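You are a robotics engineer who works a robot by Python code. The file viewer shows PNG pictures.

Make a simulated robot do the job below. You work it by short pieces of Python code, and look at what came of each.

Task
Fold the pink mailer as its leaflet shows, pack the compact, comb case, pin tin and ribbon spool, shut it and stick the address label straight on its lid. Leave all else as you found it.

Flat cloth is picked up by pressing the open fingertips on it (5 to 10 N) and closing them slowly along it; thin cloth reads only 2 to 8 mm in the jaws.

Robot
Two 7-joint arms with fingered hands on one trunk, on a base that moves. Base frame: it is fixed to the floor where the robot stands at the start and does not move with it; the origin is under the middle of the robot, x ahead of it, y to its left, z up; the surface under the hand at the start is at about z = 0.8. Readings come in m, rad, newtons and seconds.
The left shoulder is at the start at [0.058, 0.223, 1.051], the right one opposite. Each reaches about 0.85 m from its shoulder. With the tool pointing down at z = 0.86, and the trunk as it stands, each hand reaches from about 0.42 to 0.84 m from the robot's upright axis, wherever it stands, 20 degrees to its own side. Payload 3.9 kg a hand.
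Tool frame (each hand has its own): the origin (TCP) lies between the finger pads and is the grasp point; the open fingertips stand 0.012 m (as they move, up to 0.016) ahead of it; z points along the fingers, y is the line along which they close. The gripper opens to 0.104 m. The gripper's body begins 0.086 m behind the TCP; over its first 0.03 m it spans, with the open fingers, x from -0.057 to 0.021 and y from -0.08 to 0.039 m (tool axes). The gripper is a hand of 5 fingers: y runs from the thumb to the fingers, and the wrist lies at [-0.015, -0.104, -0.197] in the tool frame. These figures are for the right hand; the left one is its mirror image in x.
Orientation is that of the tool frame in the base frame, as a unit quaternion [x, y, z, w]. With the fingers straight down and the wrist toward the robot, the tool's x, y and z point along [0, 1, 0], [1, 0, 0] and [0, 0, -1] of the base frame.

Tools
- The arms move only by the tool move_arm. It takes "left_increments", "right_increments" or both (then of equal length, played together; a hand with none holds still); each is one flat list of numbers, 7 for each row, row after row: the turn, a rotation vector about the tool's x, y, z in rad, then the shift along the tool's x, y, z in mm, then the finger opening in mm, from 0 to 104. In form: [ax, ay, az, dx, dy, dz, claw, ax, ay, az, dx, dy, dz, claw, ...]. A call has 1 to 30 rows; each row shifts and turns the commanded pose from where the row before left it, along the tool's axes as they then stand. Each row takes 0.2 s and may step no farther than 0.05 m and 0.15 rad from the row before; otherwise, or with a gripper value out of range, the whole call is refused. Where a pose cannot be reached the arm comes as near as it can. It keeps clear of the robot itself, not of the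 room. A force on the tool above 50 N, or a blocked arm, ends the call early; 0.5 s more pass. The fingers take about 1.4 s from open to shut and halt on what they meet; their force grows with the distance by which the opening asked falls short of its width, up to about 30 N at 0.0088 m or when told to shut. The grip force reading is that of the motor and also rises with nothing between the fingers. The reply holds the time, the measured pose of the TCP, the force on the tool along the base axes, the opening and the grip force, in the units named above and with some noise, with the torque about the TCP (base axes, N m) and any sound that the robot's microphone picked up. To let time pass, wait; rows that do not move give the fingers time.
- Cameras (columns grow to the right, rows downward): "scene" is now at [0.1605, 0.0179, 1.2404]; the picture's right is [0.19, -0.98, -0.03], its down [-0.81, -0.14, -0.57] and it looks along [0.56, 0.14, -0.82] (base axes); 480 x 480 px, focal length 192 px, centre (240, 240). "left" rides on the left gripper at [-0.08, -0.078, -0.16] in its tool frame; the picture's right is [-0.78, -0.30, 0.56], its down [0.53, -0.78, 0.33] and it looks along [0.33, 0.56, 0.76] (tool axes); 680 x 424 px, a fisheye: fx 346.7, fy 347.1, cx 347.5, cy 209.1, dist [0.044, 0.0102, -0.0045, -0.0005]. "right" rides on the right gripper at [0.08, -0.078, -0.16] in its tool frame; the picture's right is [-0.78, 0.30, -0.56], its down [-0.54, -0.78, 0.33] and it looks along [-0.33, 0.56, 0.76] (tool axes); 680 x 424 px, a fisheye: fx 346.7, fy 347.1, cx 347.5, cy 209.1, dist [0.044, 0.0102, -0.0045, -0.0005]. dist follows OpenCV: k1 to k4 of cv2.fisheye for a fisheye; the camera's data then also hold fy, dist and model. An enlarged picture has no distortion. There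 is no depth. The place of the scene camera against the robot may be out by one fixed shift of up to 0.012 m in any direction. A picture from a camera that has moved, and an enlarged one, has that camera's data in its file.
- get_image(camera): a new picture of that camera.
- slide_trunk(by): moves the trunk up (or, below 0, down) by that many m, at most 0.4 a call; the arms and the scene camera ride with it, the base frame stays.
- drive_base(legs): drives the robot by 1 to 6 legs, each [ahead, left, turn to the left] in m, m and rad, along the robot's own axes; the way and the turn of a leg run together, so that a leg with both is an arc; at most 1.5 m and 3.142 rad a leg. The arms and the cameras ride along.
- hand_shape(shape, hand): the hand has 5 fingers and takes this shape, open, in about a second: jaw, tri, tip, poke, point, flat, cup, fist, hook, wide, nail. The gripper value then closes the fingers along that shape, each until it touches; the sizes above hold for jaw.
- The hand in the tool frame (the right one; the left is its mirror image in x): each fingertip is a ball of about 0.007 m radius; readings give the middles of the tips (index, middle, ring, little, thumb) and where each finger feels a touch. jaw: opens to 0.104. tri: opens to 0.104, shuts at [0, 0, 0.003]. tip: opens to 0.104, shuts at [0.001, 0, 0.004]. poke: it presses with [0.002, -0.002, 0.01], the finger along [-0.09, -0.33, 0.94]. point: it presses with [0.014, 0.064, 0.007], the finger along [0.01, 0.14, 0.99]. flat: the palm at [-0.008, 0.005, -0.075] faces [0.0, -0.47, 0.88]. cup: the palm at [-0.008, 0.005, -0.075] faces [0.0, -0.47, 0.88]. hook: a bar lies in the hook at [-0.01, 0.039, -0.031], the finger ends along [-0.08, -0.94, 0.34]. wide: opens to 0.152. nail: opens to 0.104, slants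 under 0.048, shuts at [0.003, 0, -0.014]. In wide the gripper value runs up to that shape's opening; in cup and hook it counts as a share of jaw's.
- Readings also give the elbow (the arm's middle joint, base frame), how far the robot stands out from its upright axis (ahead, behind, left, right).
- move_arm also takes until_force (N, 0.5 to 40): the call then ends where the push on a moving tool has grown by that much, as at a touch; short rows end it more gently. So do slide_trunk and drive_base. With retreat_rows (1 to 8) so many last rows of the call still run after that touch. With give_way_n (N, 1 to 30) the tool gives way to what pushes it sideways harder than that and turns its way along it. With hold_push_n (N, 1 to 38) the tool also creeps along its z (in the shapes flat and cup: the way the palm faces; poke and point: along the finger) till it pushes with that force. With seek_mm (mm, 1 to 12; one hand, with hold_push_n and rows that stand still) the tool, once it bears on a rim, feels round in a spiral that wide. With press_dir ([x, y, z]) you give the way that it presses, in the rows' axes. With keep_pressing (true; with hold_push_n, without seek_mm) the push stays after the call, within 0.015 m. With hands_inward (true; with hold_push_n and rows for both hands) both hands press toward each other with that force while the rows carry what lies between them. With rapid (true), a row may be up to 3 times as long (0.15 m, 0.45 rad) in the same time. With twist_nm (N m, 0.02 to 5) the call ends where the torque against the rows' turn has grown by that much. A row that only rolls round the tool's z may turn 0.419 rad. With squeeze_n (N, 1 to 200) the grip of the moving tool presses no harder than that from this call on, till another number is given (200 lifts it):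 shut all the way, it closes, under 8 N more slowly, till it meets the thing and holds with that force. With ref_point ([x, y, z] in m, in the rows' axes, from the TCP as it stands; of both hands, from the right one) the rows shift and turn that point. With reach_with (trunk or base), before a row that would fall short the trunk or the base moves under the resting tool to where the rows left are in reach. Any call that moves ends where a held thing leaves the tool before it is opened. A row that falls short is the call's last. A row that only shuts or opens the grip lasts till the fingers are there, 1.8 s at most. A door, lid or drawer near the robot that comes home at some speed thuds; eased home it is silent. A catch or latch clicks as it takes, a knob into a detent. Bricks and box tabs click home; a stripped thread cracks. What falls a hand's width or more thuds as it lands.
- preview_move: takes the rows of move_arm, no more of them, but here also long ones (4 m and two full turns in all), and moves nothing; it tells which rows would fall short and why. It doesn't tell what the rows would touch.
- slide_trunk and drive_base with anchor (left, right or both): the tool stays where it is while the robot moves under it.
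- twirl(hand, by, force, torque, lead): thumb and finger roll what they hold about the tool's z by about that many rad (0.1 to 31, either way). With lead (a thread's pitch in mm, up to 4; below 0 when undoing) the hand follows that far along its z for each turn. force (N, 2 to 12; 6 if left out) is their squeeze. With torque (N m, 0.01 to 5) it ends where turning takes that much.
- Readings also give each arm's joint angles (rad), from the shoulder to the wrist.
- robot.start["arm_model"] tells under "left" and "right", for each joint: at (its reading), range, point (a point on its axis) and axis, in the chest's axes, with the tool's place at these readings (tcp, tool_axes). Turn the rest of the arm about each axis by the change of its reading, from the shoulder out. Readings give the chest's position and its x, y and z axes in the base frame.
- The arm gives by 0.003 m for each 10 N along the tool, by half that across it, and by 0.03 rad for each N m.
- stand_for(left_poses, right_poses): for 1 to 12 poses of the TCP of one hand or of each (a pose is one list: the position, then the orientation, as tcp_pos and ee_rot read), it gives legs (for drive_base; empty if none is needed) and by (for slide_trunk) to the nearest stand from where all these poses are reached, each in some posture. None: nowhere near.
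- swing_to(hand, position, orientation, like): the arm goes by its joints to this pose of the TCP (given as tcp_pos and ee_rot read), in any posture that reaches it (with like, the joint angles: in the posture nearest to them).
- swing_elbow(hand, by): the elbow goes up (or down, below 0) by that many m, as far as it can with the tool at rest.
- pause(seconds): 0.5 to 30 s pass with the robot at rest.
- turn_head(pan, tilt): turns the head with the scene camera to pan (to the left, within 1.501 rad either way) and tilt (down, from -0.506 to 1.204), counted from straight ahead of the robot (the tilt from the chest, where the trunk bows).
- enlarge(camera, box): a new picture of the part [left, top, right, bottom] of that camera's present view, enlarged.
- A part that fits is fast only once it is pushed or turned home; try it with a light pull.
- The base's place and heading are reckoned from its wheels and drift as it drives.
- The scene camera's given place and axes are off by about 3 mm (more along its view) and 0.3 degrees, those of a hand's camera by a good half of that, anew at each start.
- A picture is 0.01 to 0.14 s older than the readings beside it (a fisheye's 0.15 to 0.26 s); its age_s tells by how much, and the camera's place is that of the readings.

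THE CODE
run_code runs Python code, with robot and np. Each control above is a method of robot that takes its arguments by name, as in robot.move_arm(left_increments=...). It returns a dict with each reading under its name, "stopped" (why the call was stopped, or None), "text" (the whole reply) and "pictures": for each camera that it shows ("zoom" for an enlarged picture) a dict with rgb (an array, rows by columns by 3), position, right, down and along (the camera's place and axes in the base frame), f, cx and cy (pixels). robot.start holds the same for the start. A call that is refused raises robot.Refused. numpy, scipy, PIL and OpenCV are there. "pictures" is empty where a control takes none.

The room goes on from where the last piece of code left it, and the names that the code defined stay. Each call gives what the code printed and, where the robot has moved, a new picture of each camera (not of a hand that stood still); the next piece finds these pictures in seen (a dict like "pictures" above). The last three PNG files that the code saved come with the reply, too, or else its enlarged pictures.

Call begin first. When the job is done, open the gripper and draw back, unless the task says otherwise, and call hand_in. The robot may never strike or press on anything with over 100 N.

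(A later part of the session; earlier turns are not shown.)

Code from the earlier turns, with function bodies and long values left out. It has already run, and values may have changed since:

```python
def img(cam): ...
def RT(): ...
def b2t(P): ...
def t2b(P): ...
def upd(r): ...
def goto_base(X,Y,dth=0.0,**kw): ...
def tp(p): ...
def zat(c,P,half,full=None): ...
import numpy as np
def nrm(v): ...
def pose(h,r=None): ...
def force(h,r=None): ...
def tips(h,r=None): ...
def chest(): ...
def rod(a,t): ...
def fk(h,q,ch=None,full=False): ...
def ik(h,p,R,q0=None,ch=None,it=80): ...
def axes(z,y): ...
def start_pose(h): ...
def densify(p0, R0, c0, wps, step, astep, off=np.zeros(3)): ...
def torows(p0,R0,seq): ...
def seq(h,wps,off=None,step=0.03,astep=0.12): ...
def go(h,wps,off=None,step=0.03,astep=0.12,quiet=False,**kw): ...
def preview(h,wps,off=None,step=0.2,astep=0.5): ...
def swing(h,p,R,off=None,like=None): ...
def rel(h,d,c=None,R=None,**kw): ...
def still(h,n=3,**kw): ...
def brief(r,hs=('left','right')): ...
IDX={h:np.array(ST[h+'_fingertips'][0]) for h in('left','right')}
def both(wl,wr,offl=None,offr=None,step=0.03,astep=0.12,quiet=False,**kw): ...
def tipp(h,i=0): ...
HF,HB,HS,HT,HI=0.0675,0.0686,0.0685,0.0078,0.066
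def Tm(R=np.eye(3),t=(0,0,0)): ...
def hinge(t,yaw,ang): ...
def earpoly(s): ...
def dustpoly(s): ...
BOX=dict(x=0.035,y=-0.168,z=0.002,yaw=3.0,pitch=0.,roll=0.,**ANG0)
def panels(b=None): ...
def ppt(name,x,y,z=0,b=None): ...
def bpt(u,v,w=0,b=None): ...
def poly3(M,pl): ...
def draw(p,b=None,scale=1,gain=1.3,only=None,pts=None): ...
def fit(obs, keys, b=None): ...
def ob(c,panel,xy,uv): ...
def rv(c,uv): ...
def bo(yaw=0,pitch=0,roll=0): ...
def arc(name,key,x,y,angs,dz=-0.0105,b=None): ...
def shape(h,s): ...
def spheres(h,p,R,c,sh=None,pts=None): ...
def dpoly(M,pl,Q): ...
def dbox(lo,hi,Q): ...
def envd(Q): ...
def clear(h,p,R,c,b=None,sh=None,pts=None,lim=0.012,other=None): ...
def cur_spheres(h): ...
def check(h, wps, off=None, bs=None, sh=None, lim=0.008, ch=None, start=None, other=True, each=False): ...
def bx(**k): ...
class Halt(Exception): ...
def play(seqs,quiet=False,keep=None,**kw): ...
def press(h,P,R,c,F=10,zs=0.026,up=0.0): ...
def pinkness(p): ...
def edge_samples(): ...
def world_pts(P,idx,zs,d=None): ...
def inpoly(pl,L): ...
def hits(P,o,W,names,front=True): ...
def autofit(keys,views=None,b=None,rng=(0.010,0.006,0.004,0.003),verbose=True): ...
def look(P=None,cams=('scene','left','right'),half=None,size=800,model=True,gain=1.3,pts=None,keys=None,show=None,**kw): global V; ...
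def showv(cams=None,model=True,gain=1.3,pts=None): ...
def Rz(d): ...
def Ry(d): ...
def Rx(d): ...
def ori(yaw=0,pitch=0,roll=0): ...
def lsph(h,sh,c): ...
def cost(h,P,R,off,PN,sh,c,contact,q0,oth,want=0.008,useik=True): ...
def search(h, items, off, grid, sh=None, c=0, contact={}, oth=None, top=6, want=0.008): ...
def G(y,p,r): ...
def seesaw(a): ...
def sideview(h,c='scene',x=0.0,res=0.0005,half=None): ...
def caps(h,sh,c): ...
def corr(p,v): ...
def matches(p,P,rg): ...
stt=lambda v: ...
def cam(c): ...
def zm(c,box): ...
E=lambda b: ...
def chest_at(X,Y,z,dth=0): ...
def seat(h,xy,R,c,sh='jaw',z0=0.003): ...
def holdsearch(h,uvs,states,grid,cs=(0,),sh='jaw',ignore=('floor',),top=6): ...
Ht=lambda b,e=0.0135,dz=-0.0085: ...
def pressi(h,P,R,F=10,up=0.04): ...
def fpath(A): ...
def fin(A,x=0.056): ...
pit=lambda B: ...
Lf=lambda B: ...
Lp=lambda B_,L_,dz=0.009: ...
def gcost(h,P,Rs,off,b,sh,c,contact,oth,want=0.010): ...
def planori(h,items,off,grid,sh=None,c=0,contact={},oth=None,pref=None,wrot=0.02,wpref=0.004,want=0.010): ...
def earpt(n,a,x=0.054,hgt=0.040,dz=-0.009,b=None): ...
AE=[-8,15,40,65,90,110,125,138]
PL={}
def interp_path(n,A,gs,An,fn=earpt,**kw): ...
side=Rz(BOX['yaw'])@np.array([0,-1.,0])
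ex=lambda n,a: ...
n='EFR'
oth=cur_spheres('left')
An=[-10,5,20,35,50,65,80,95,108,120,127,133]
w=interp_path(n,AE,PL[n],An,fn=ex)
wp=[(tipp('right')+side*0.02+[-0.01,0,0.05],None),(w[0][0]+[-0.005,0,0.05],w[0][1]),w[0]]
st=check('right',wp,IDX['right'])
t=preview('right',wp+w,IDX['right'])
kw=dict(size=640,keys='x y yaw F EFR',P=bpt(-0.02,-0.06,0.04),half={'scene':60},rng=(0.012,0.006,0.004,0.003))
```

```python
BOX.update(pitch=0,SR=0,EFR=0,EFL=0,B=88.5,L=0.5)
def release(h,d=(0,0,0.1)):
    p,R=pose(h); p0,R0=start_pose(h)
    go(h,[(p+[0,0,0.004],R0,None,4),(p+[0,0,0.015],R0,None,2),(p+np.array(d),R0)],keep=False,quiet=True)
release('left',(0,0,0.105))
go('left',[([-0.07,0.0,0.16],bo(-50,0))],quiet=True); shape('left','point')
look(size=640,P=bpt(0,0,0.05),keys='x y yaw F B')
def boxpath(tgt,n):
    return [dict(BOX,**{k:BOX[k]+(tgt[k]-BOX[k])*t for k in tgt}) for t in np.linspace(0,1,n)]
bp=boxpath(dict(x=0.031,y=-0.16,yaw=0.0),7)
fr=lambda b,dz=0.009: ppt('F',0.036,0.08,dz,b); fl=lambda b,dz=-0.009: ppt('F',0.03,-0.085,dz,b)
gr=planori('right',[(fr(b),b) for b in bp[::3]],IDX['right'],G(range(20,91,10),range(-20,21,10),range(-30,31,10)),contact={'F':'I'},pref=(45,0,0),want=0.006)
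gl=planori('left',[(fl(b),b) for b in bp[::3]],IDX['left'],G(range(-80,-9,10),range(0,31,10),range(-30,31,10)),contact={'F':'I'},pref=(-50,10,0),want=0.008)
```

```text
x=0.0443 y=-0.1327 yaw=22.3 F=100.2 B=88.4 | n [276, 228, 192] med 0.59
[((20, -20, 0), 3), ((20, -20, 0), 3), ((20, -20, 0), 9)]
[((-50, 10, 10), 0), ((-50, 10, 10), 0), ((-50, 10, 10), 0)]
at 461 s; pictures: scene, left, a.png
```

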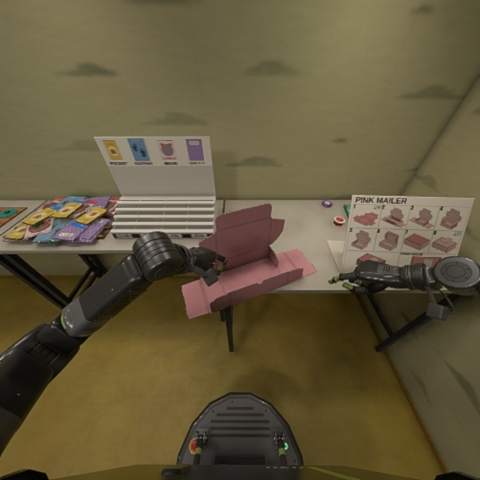

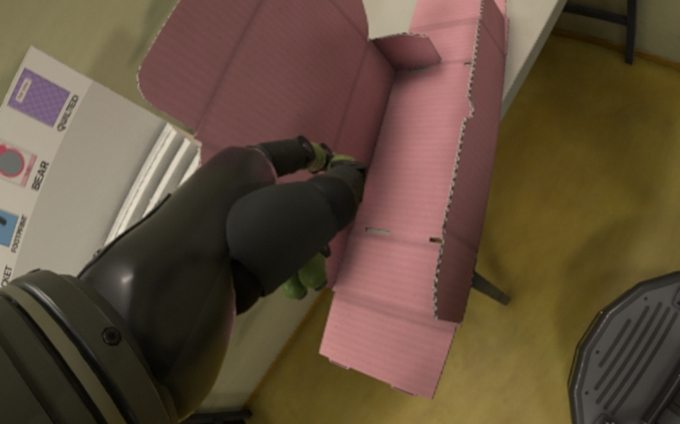

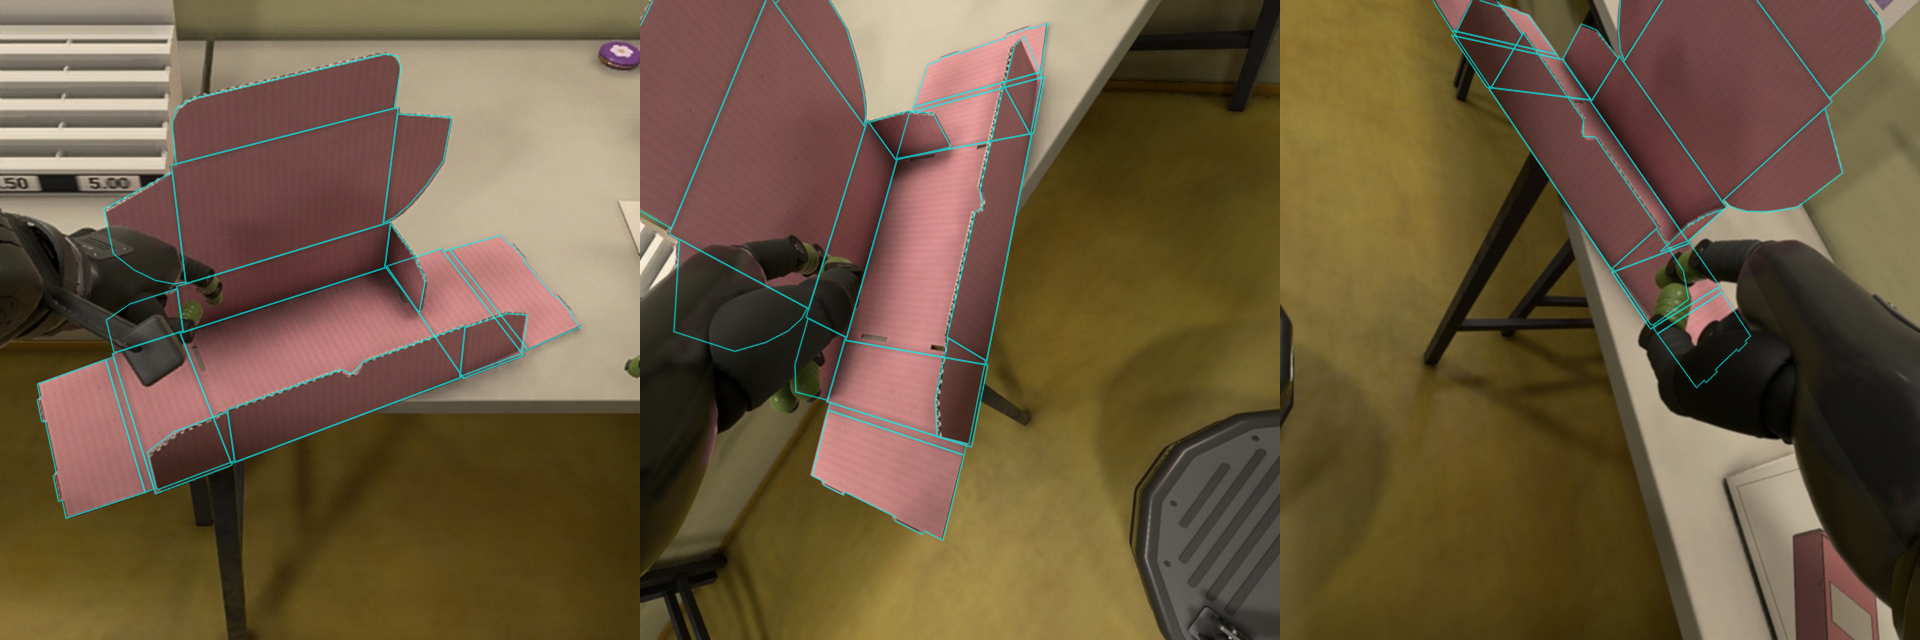

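```python
fr=lambda b,dz=0.009: ppt('F',0.053,0.08,dz,b); fl=lambda b,dz=-0.009: ppt('F',0.025,-0.085,dz,b)
Ra=ori(25,-5); La=ori(-35,12,5)
wr=[(fr(BOX,0.02)+[0,0,0.05],Ra),(fr(BOX,0.018),Ra)]; wl=[(fl(BOX,-0.03)+[0,0,0.08],La),(fl(BOX,-0.022),La)]
s1=check('right',wr,IDX['right']); s2=check('left',wl,IDX['left'])
bp=boxpath(dict(x=0.031,y=-0.16,yaw=0.0,F=95),5)
check('right',[(fr(b),Ra) for b in bp],IDX['right'],bp,start=s1); check('left',[(fl(b),La) for b in bp],IDX['left'],bp,start=s2)
```

```text
0 ok m0.53 
1 ok m0.61 F:I=5 F:T=7
0 ok m0.21 
1 ok m0.24 EFL:L=1
0 ok m0.63 F:I=-4
1 ok m0.57 F:I=-3
2 ok m0.53 F:I=-3
3 ok m0.48 F:I=-2
4 ok m0.44 F:I=-2
0 ok m0.44 EFL:L=-5 EFL:R=-2 F:I=1
1 ok m0.44 EFL:L=-4 F:I=1 EFL:R=3
2 ok m0.44 EFL:L=-1 F:I=1
3 ok m0.45 F:I=1 EFL:L=5
4 ok m0.46 F:I=0
at 461 s; pictures: none, as the robot has not moved
```

```python
La=ori(-10,12,5); Ra=ori(25,-12)
wr=[(fr(BOX,0.02)+[0,0,0.05],Ra),(fr(BOX,0.02),Ra)]; wl=[(fl(BOX,-0.03)+[0,0,0.08],ori(-25,8,5)),(fl(BOX,-0.022),La)]
s1=check('right',wr,IDX['right']); s2=check('left',wl,IDX['left'])
check('left',[(fl(b),La) for b in bp],IDX['left'],bp,start=s2)
go('right',wr,IDX['right'],step=0.02,quiet=True); go('left',wl,IDX['left'],step=0.02,quiet=True)
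both([(fl(b),La,None,4) for b in bp],[(fr(b,0.011),Ra,None,4) for b in bp],IDX['left'],IDX['right'],step=0.02)
BOX.update(bp[-1])
look(size=640,P=bpt(0,0,0.05),keys='x y yaw F B',rng=(0.025,0.012,0.006,0.003))
```

```text
0 ok m0.55 
1 ok m0.69 F:T=6
0 ok m0.20 
1 ok m0.23 
0 ok m0.45 F:I=1
1 ok m0.45 F:I=0
2 ok m0.45 F:I=0
3 ok m0.45 F:I=0
4 ok m0.46 F:I=0
t=472.2 | L p=[-0.1112 -0.0513  0.0151] F=[ 0.4  1.1 -0.4] gap=0.1 gf=0.1 | R p=[-0.0798 -0.2782  0.0662] F=[-0.3 -0.1 -0.6] gap=95.8 gf=0.1
x=0.0315 y=-0.1577 yaw=1.3 F=91.9 B=89.1 | n [257, 78, 84] med 0.61
at 472 s; pictures: scene, right, left, a.png
```

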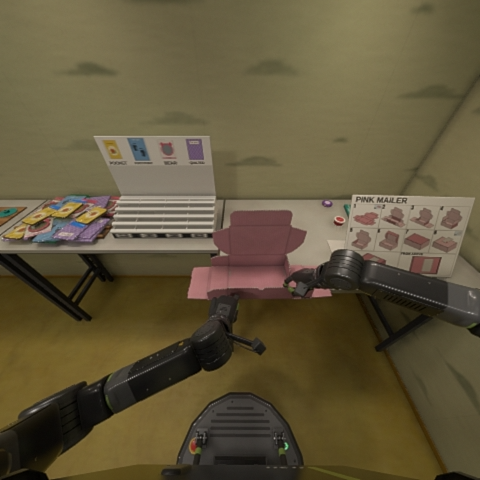

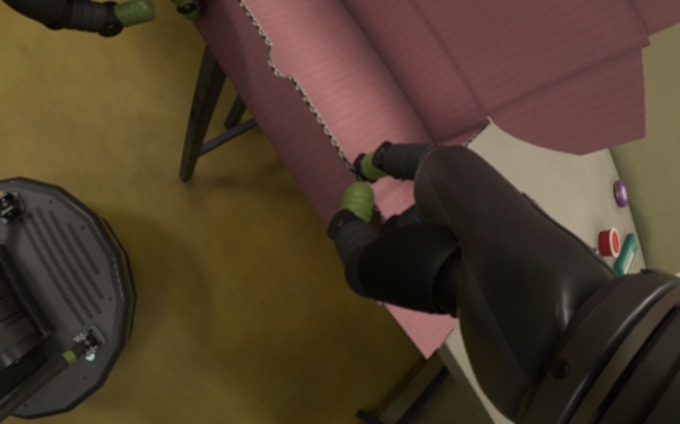

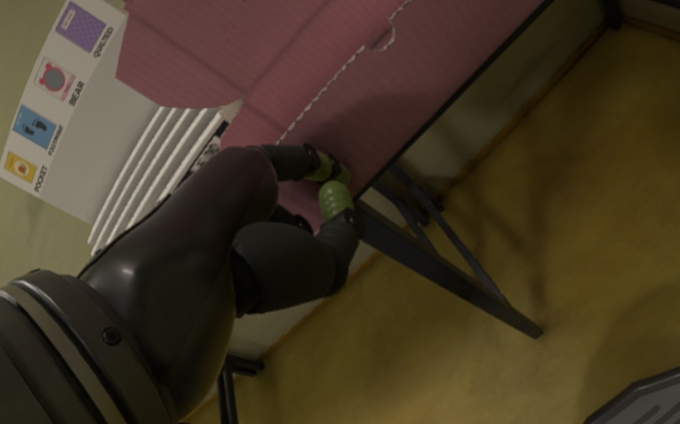

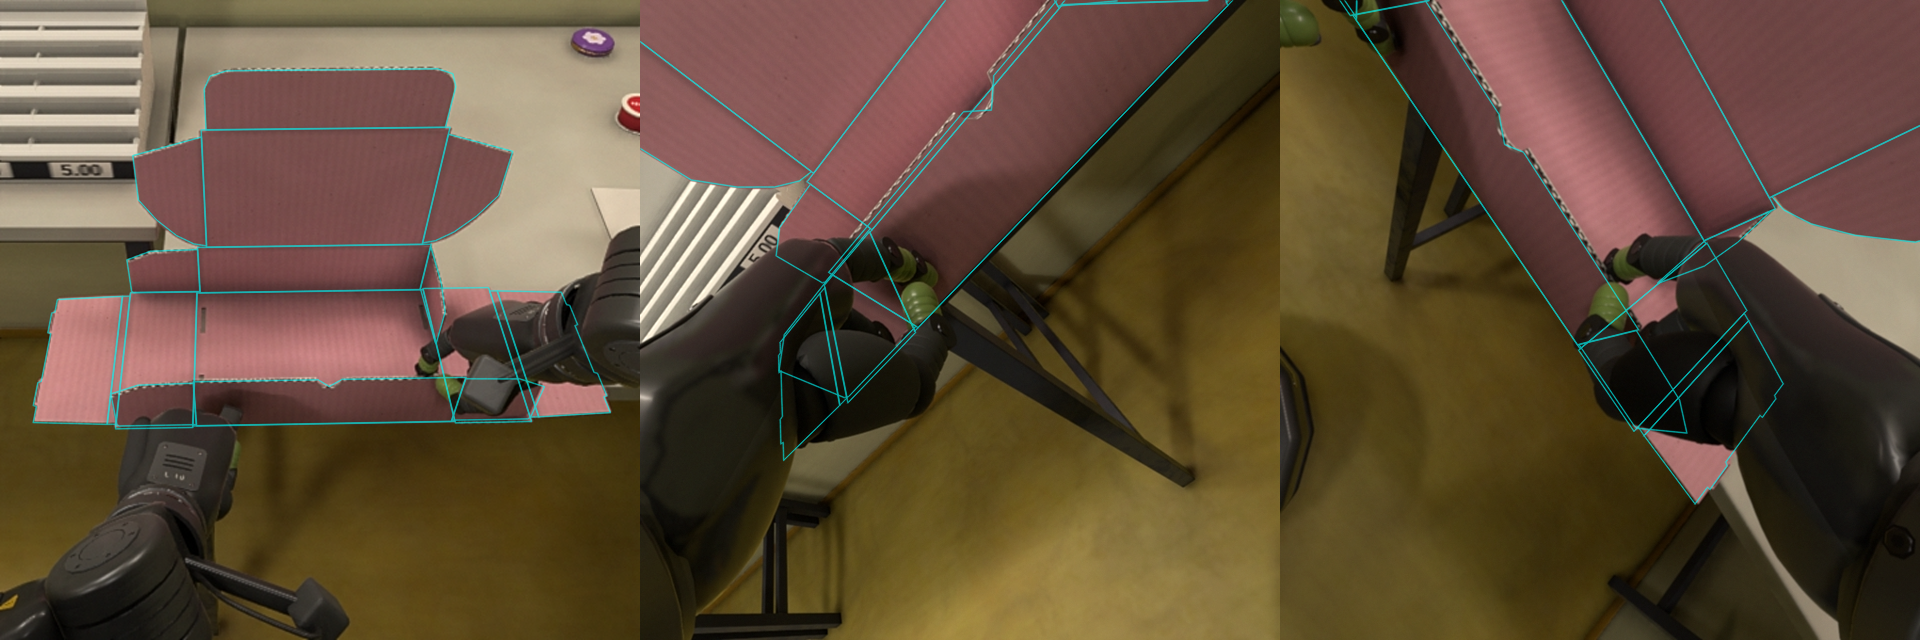

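```python
go('left',[(tipp('left')+[-0.02,0.01,0.02],La),([-0.06,0.0,0.14],ori(-40,5))],IDX['left'],quiet=True)
go('right',[(tipp('right')+[0.008,0,0.0],Ra),(tipp('right')+[0.008,-0.02,0.05],ori(35,0))],IDX['right'],quiet=True)
shape('left','jaw')
Ph=bpt(0.0,0.04); RLh=bo(-90,0,2)
go('left',[([0.0,-0.04,0.15],RLh,80)],quiet=True)
press('left',Ph,RLh,80,F=20,up=0.1)
Rp=bo(30,-5)
fin=lambda A,x=0.056: [(p,Rp) for p in arc('F','F',x,0.085,A,dz=0.009)]
go('right',[(fin([104])[0][0]+[0,0,0.04],Rp)]+fin([104,95,88,80])+[(None,None,None,2)]+fin([100])+[(fin([100])[0][0]+[0,-0.02,0.05],Rp)],IDX['right'],step=0.008,quiet=True)
BOX['F']=87
look(size=640,P=bpt(0,0,0.05),keys='x y yaw F B')
```

```text
off target left [-0.0001 -0.0016  0.0102] 0.012
t=485.4 | L p=[ 0.0317 -0.1202  0.0141] F=[-1.6  2.6 18.3] gap=77.7 gf=0.0 touch:I[ 0.023 -0.172  0.003],M[ 0.04  -0.167  0.003],T[ 0.027 -0.065  0.004]
x=0.0318 y=-0.1575 yaw=1.2 F=88.7 B=89.2 | n [249, 91, 137] med 0.65
at 491 s; pictures: scene, right, left, a.png
```

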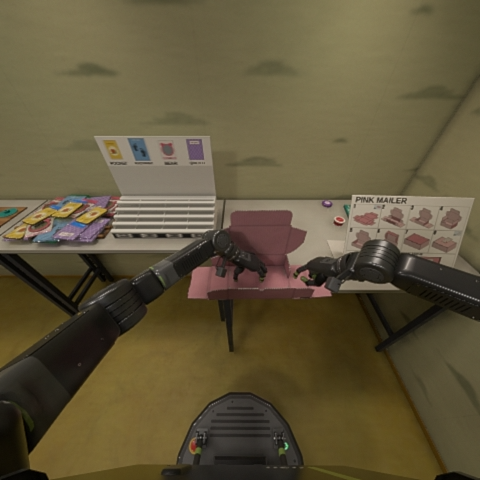

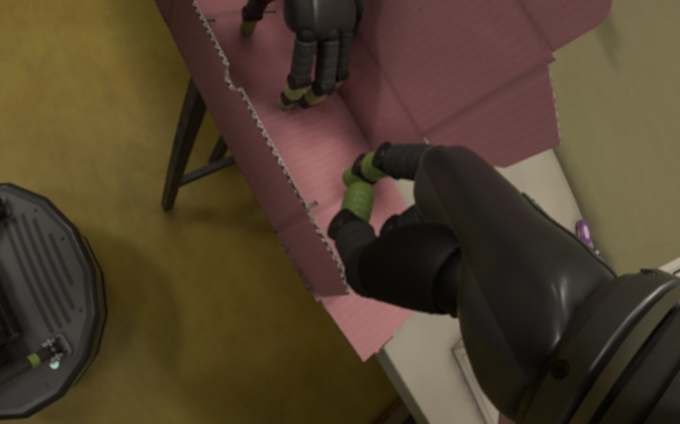

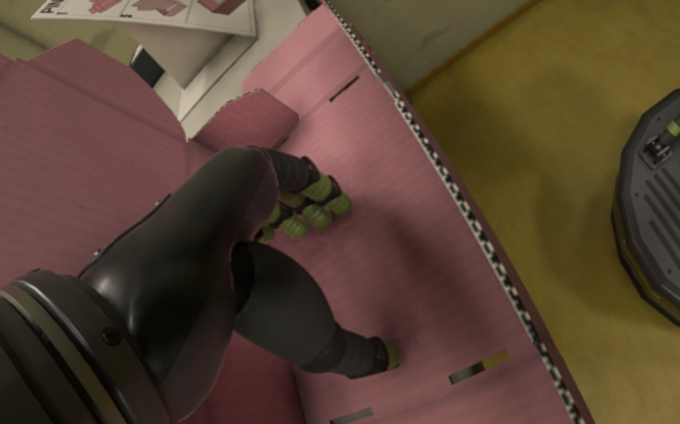

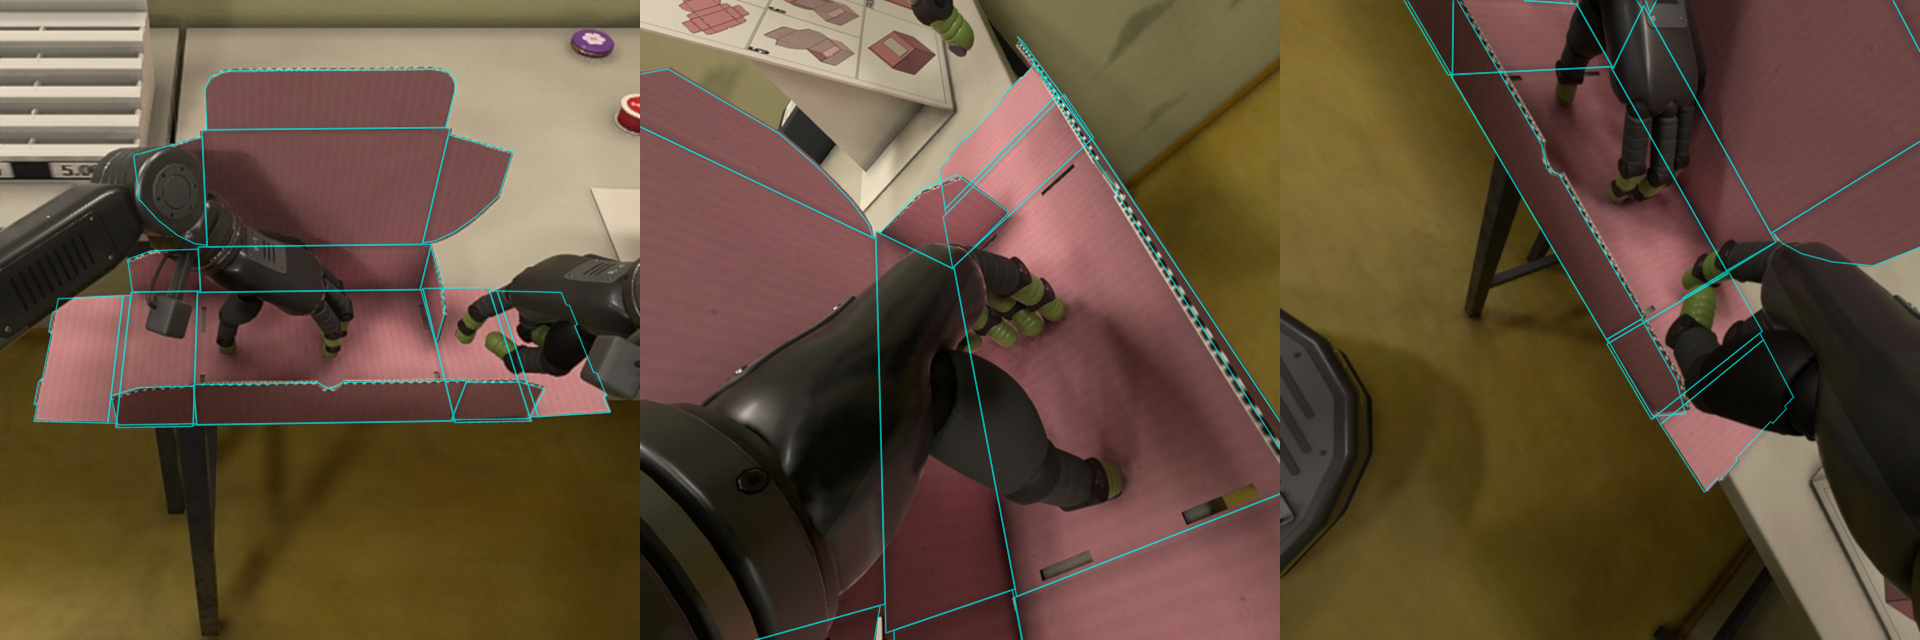

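```python
n='EFR'; oth=cur_spheres('left')
exl=lambda n,a: earpt(n,a,x=np.interp(a,[0,60],[0.061,0.056]),hgt=np.interp(a,[30,80],[0.013,0.03]))
PL[n]=planori('right',[(exl(n,a),bx(**{n:max(a,0)})) for a in AE],IDX['right'],G(range(15,91,15),range(-10,21,10),range(-20,21,10)),contact={n:'I','SR':'I','table':'I','floor':'I'},oth=oth,pref=(45,5,0),want=0.007)
w=interp_path(n,AE,PL[n],[-10,0,8,16,25],fn=exl)
wp=[(w[0][0]+[-0.005,0,0.085],w[0][1]),w[0]]
st=check('right',wp,IDX['right'])
go('right',wp,IDX['right'],step=0.015,quiet=True)
for x in w[1:]: go('right',[x+(None,3),(None,None,None,3)],IDX['right'],step=0.005)
BOX.update(EFR=20)
kw=dict(size=640,keys='x y yaw F EFR',P=bpt(-0.04,-0.1,0.03),half={'scene':45,'left':150,'right':150},rng=(0.012,0.006,0.004,0.003))
look(**kw)
```

```text
[((45, 10, 0), 0), ((45, 10, 0), 0), ((45, 10, 0), 0), ((45, 10, 0), 0), ((45, 10, 0), 0), ((45, 10, 0), 0), ((60, 10, 0), 0), ((60, 10, 10), 0)]
0 ok m0.44 
1 ok m0.57 
t=495.9 | R p=[-0.08   -0.3874  0.0042] F=[ 0.1 -0.  -0.2] gap=95.8 gf=0.1
t=497.2 | R p=[-0.0746 -0.3909  0.0029] F=[-0.2 -0.3  0. ] gap=0.0 gf=0.0
t=498.9 | R p=[-0.0649 -0.3866  0.0032] F=[-0.7 -0.  -0.1] gap=96.0 gf=0.0 touch:I[-0.026 -0.33   0.011]
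t=500.6 | R p=[-0.0539 -0.3845  0.0041] F=[-0.9 -0.5 -0.4] gap=0.0 gf=0.2 touch:I[-0.014 -0.328  0.011]
x=0.0301 y=-0.1577 yaw=1.4 F=93.6 EFR=22.7 | n [137, 91, 91] med 0.45
at 501 s; pictures: scene, right, a.png
```

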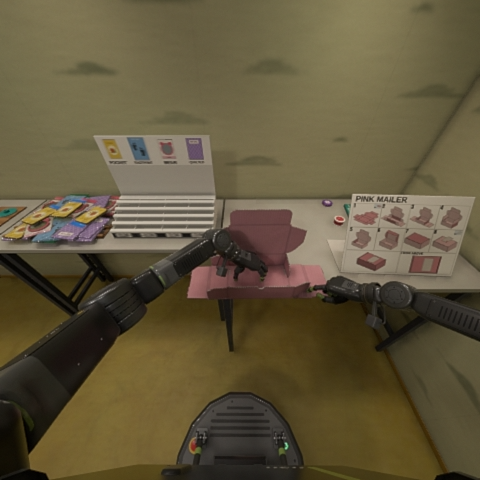

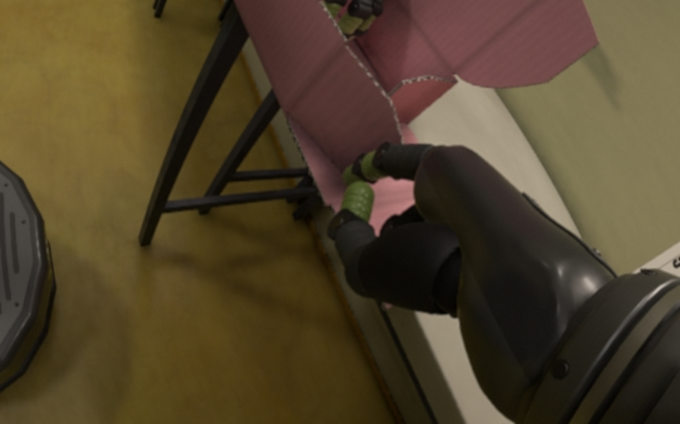

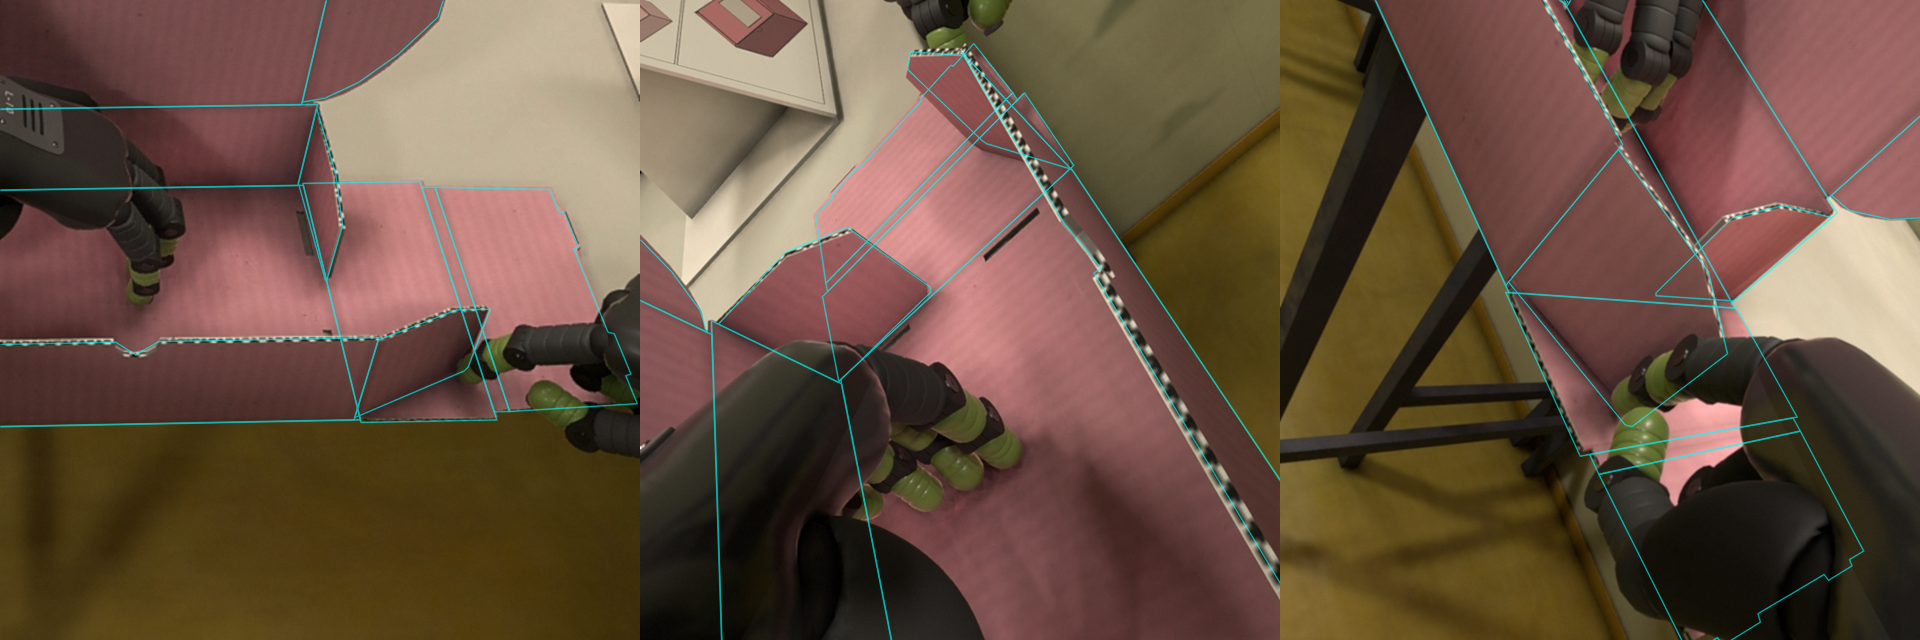

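```python
def guarded(h,wps,off,fmax=3.0,step=0.005,**kw):
    log=[]
    for x in wps:
        r=go(h,[x,(None,None,None,2)],off,step=step,quiet=True,**kw); F=np.array(r.get(h+'_mean force',r[h+'_wrist_force']))@RT(); log.append(round(float(np.linalg.norm(F)),1))
        if np.linalg.norm(F)>fmax: print(log,brief(r,[h])); raise Halt('force')
    print('forces',log)
BOX['F']=91.5
guarded('right',interp_path(n,AE,PL[n],[38,52,66,80,95,108,120,127,133],fn=exl),IDX['right'])
BOX.update(EFR=130); look(**kw)
go('right',interp_path(n,AE,PL[n],[120,105,90,72],fn=exl),IDX['right'],step=0.008,quiet=True)
BOX.update(EFR=90); look(**kw)
```

```text
forces [1.0, 1.1, 0.9, 0.9, 0.7, 0.8, 0.8, 0.8, 0.6]
x=0.0307 y=-0.1578 yaw=1.2 F=92.2 EFR=130.7 | n [127, 72, 73] med 0.57
x=0.0313 y=-0.1574 yaw=1.2 F=91.5 EFR=91.4 | n [133, 86, 90] med 0.60
at 516 s; pictures: scene, right, left, a.png
```

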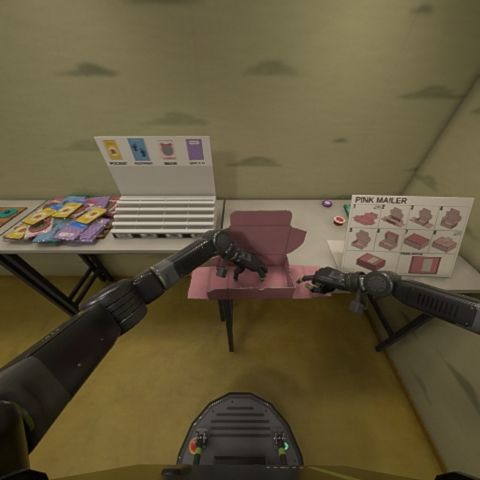

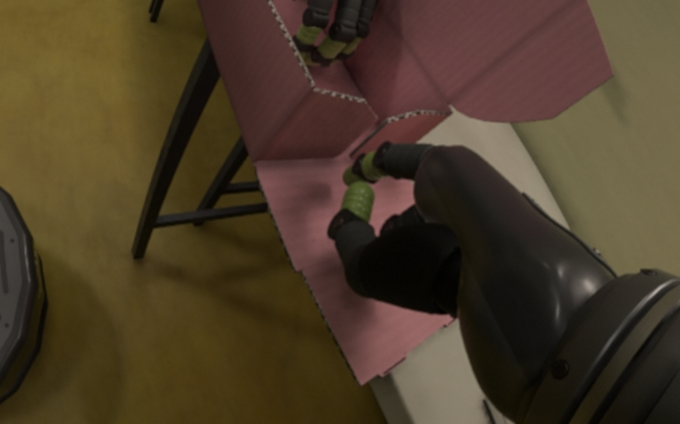

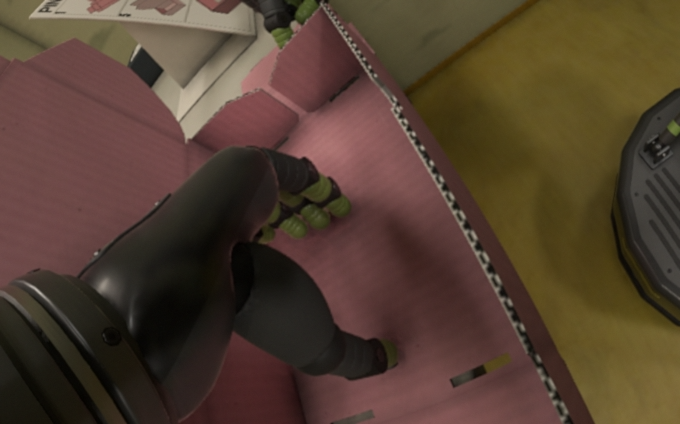

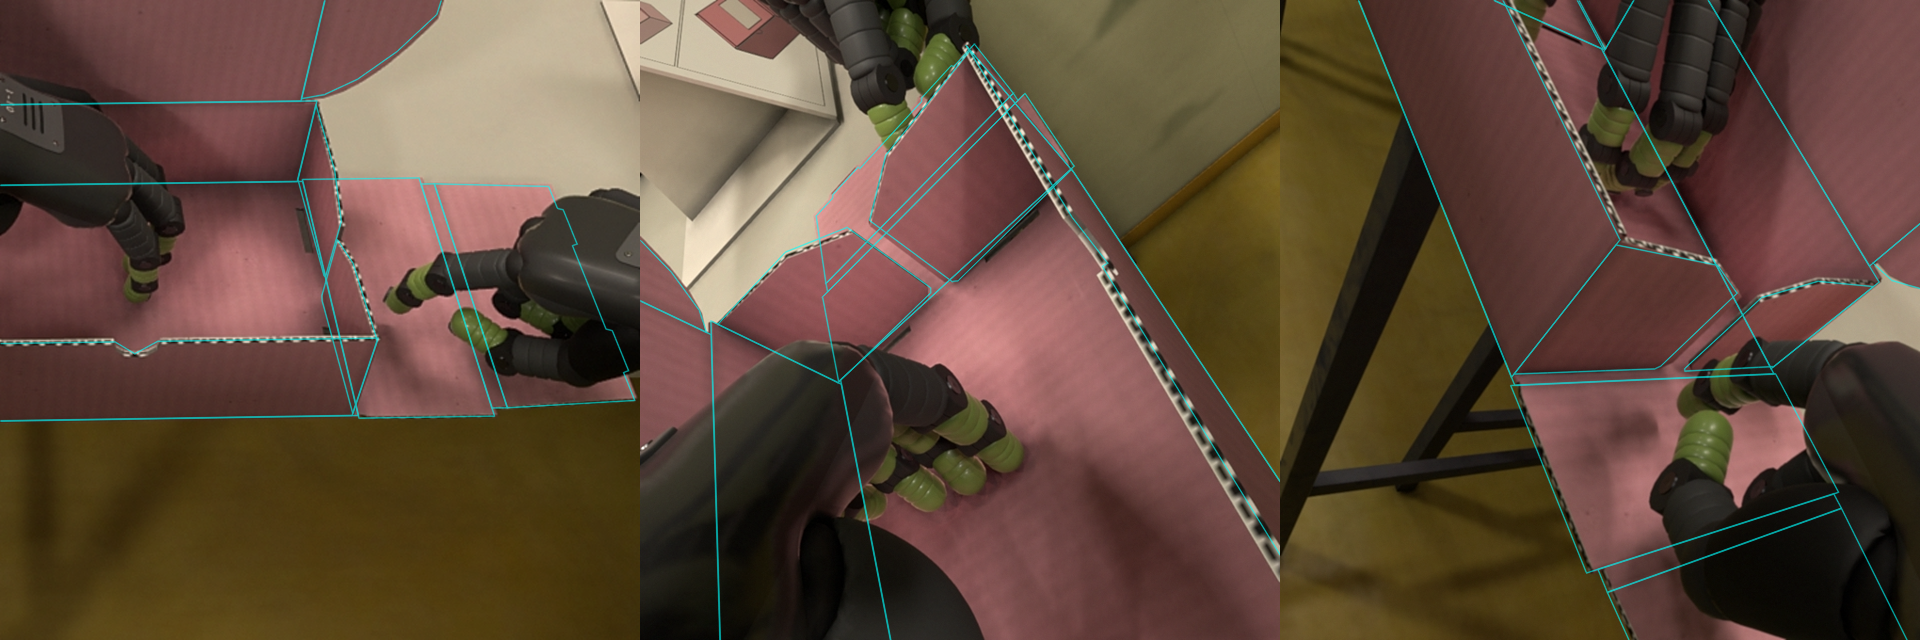

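```python
go('right',[(tipp('right')+[-0.01,-0.03,0.04],None),([-0.04,-0.36,0.16],bo(50,5))],IDX['right'],quiet=True)
release('left',(0,0,0.105)); go('left',[([-0.02,0.07,0.15],bo(-50,5))],quiet=True)
shape('left','point'); shape('right','jaw')
goto_base(-0.48,-0.15)
look(size=640,P=bpt(0,0,0.05),keys='x y yaw F B EFR EBR')
Ph=bpt(0.0,-0.025); RRh=bo(90,0,-2)
check('right',[([0.0,-0.30,0.15],RRh,70),([Ph[0],Ph[1],0.13],RRh,70),([Ph[0],Ph[1],0.015],RRh,70)],lim=0.012)
```

```text
x=0.0306 y=-0.1571 yaw=1.1 F=91.1 B=88.9 EFR=92.0 EBR=88.2 | n [289, 242, 224] med 0.61
0 ok m0.66 
1 ok m0.74 
2 ok m0.72 floor:T=1 floor:I=1 floor:M=1 table:T=4 table:I=4 table:M=4 floor:R=6 table:R=9
at 528 s; pictures: scene, right, left, a.png
```

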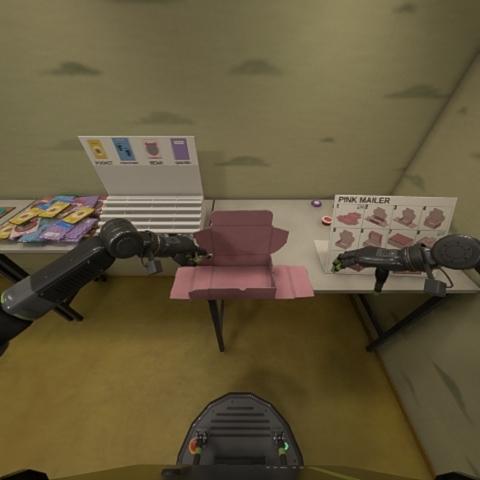

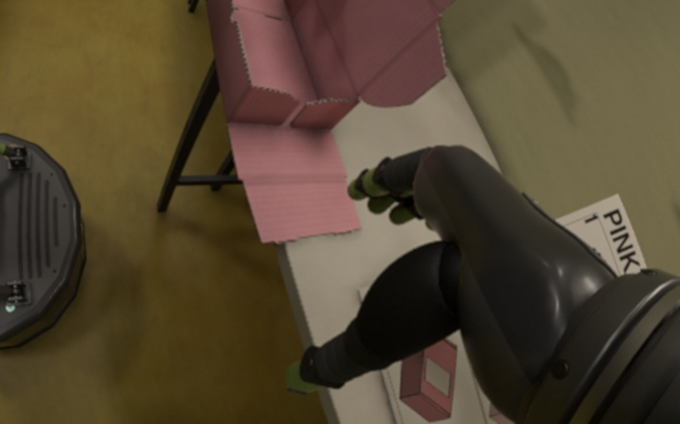

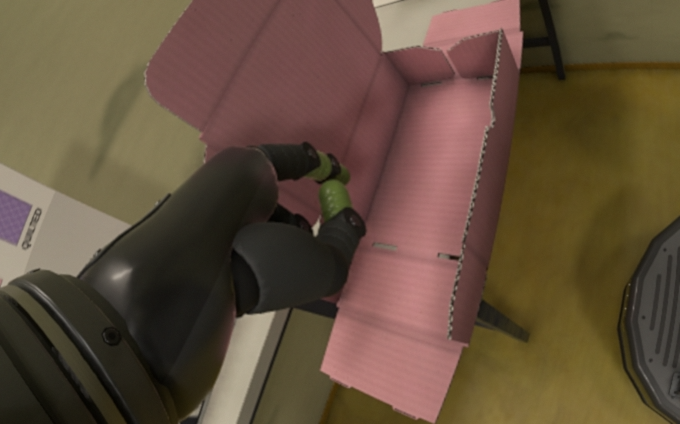

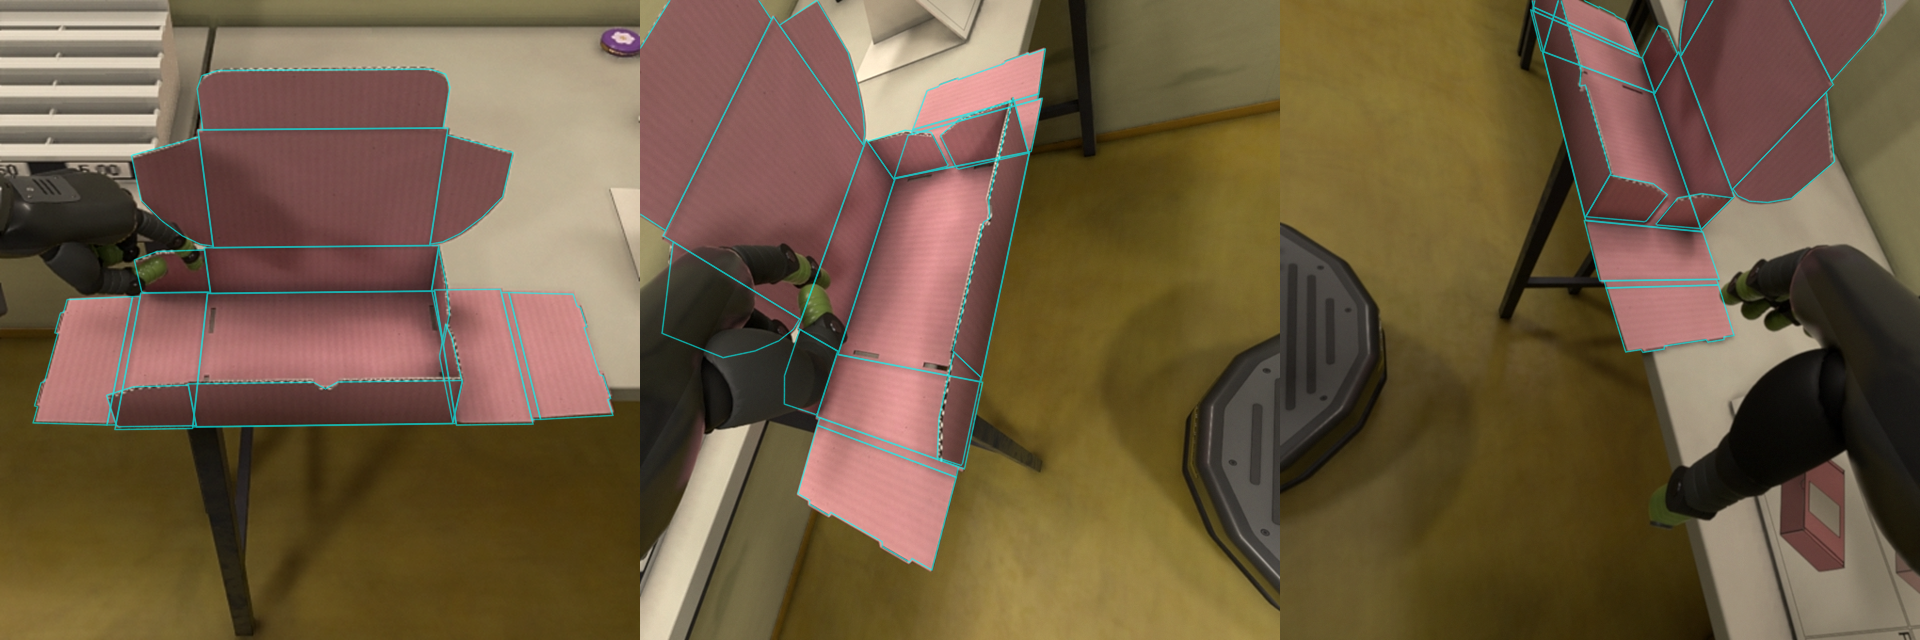

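```python
go('right',[([0.0,-0.30,0.15],RRh,70)],quiet=True)
press('right',Ph,RRh,70,F=18,up=0.1)
n='EBL'; oth=cur_spheres('right')
exm=lambda n,a: earpt(n,a,x=np.interp(a,[0,60],[0.060,0.055]),hgt=np.interp(a,[30,80],[0.026,0.034]))
PL[n]=planori('left',[(exm(n,a),bx(**{n:max(a,0)})) for a in AE],IDX['left'],G(range(-80,-29,10),range(-10,21,10),range(-20,21,10)),contact={n:'I'},oth=oth,pref=(-55,5,0),want=0.008)
An=[-10,5,20,35,50,65,80,95,108,120,127,133]
w=interp_path(n,AE,PL[n],An,fn=exm); side=Rz(BOX['yaw'])@np.array([0,1.,0])
wp=[(w[0][0]+side*0.035+[-0.06,0,0.04],w[0][1]),(w[0][0]+side*0.03+[0.003,0,0.015],w[0][1]),w[0]]
st=check('left',wp,IDX['left']); check('left',w[1:],IDX['left'],[bx(**{n:a}) for a in An[1:]],start=st)
print(preview('left',wp+w,IDX['left']))
```

```text
off target right [0.0003 0.0011 0.0078] 0.007
t=538.8 | R p=[ 0.0321 -0.1815  0.0134] F=[-1.9 -0.8 17.2] gap=67.2 gf=0.2 touch:I[ 0.021 -0.138  0.003],M[ 0.039 -0.14   0.002],T[ 0.029 -0.23   0.002]
[((-60, 10, -10), 1), ((-60, 10, -10), 0), ((-60, 10, 0), 0), ((-50, 10, 0), 0), ((-50, 10, 0), 0), ((-50, 10, 0), 0), ((-50, 10, 0), 0), ((-50, 10, 0), 0)]
0 ok m0.65 
1 ok m0.62 
2 ok m0.65 EBL:T=6
0 ok m0.80 EBL:I=0
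1 ok m0.85 EBL:I=0
2 ok m0.95 EBL:I=0
3 ok m1.05 EBL:I=0
4 ok m0.98 EBL:I=0
5 ok m0.94 EBL:I=0
6 ok m0.92 EBL:I=0
7 ok m0.91 EBL:I=0
8 ok m0.92 EBL:I=0
9 ok m0.93 EBL:I=0
10 ok m0.94 EBL:I=0
every row is in reach
left fingertips at the last pose, as now bent (base frame): [[0.217, 0.424, 0.835], [0.166, 0.488, 0.879], [0.172, 0.502, 0.884], [0.177, 0.513, 0.889], [0.186, 0.441, 0.856]]
at 539 s; pictures: scene, right
```

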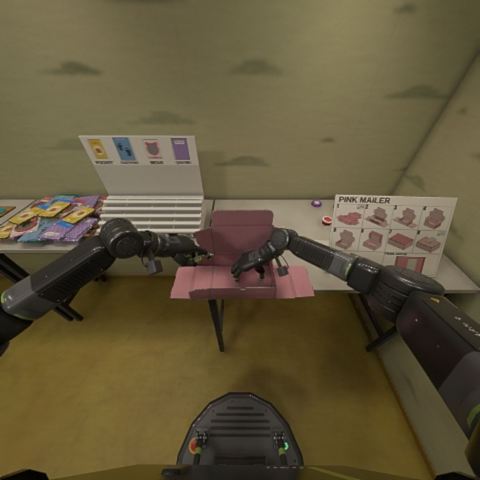

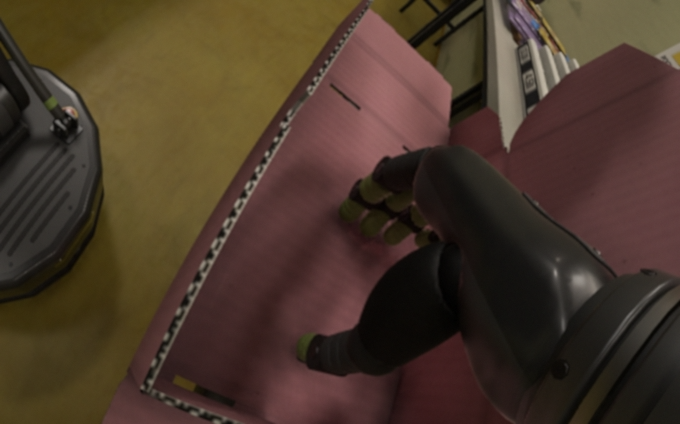

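```python
go('left',wp[:1],IDX['left'],quiet=True); go('left',wp[1:],IDX['left'],step=0.01,quiet=True)
kw=dict(size=640,keys='x y yaw B EBL',P=bpt(0.03,0.08,0.04),half={'scene':55},rng=(0.012,0.006,0.004,0.003))
look(**dict(kw,keys='x y yaw B'))
guarded('left',interp_path(n,AE,PL[n],[5,18,32,48,64,80,95,108,120,127,132],fn=exm),IDX['left'])
BOX.update(EBL=130); look(**kw)
go('left',interp_path(n,AE,PL[n],[120,105,90,72],fn=exm),IDX['left'],step=0.008,quiet=True)
BOX.update(EBL=90); look(**kw)
```

```text
x=0.0313 y=-0.1587 yaw=1.2 B=89.5 | n [198, 104, 55] med 0.66
forces [0.5, 0.6, 0.8, 0.8, 1.3, 0.7, 0.9, 1.0, 1.0, 0.8, 1.1]
x=0.0318 y=-0.1575 yaw=1.0 B=88.4 EBL=130.5 | n [174, 121, 61] med 0.94
x=0.0318 y=-0.1573 yaw=1.0 B=87.9 EBL=90.0 | n [178, 129, 65] med 0.73
at 560 s; pictures: scene, left, a.png
```

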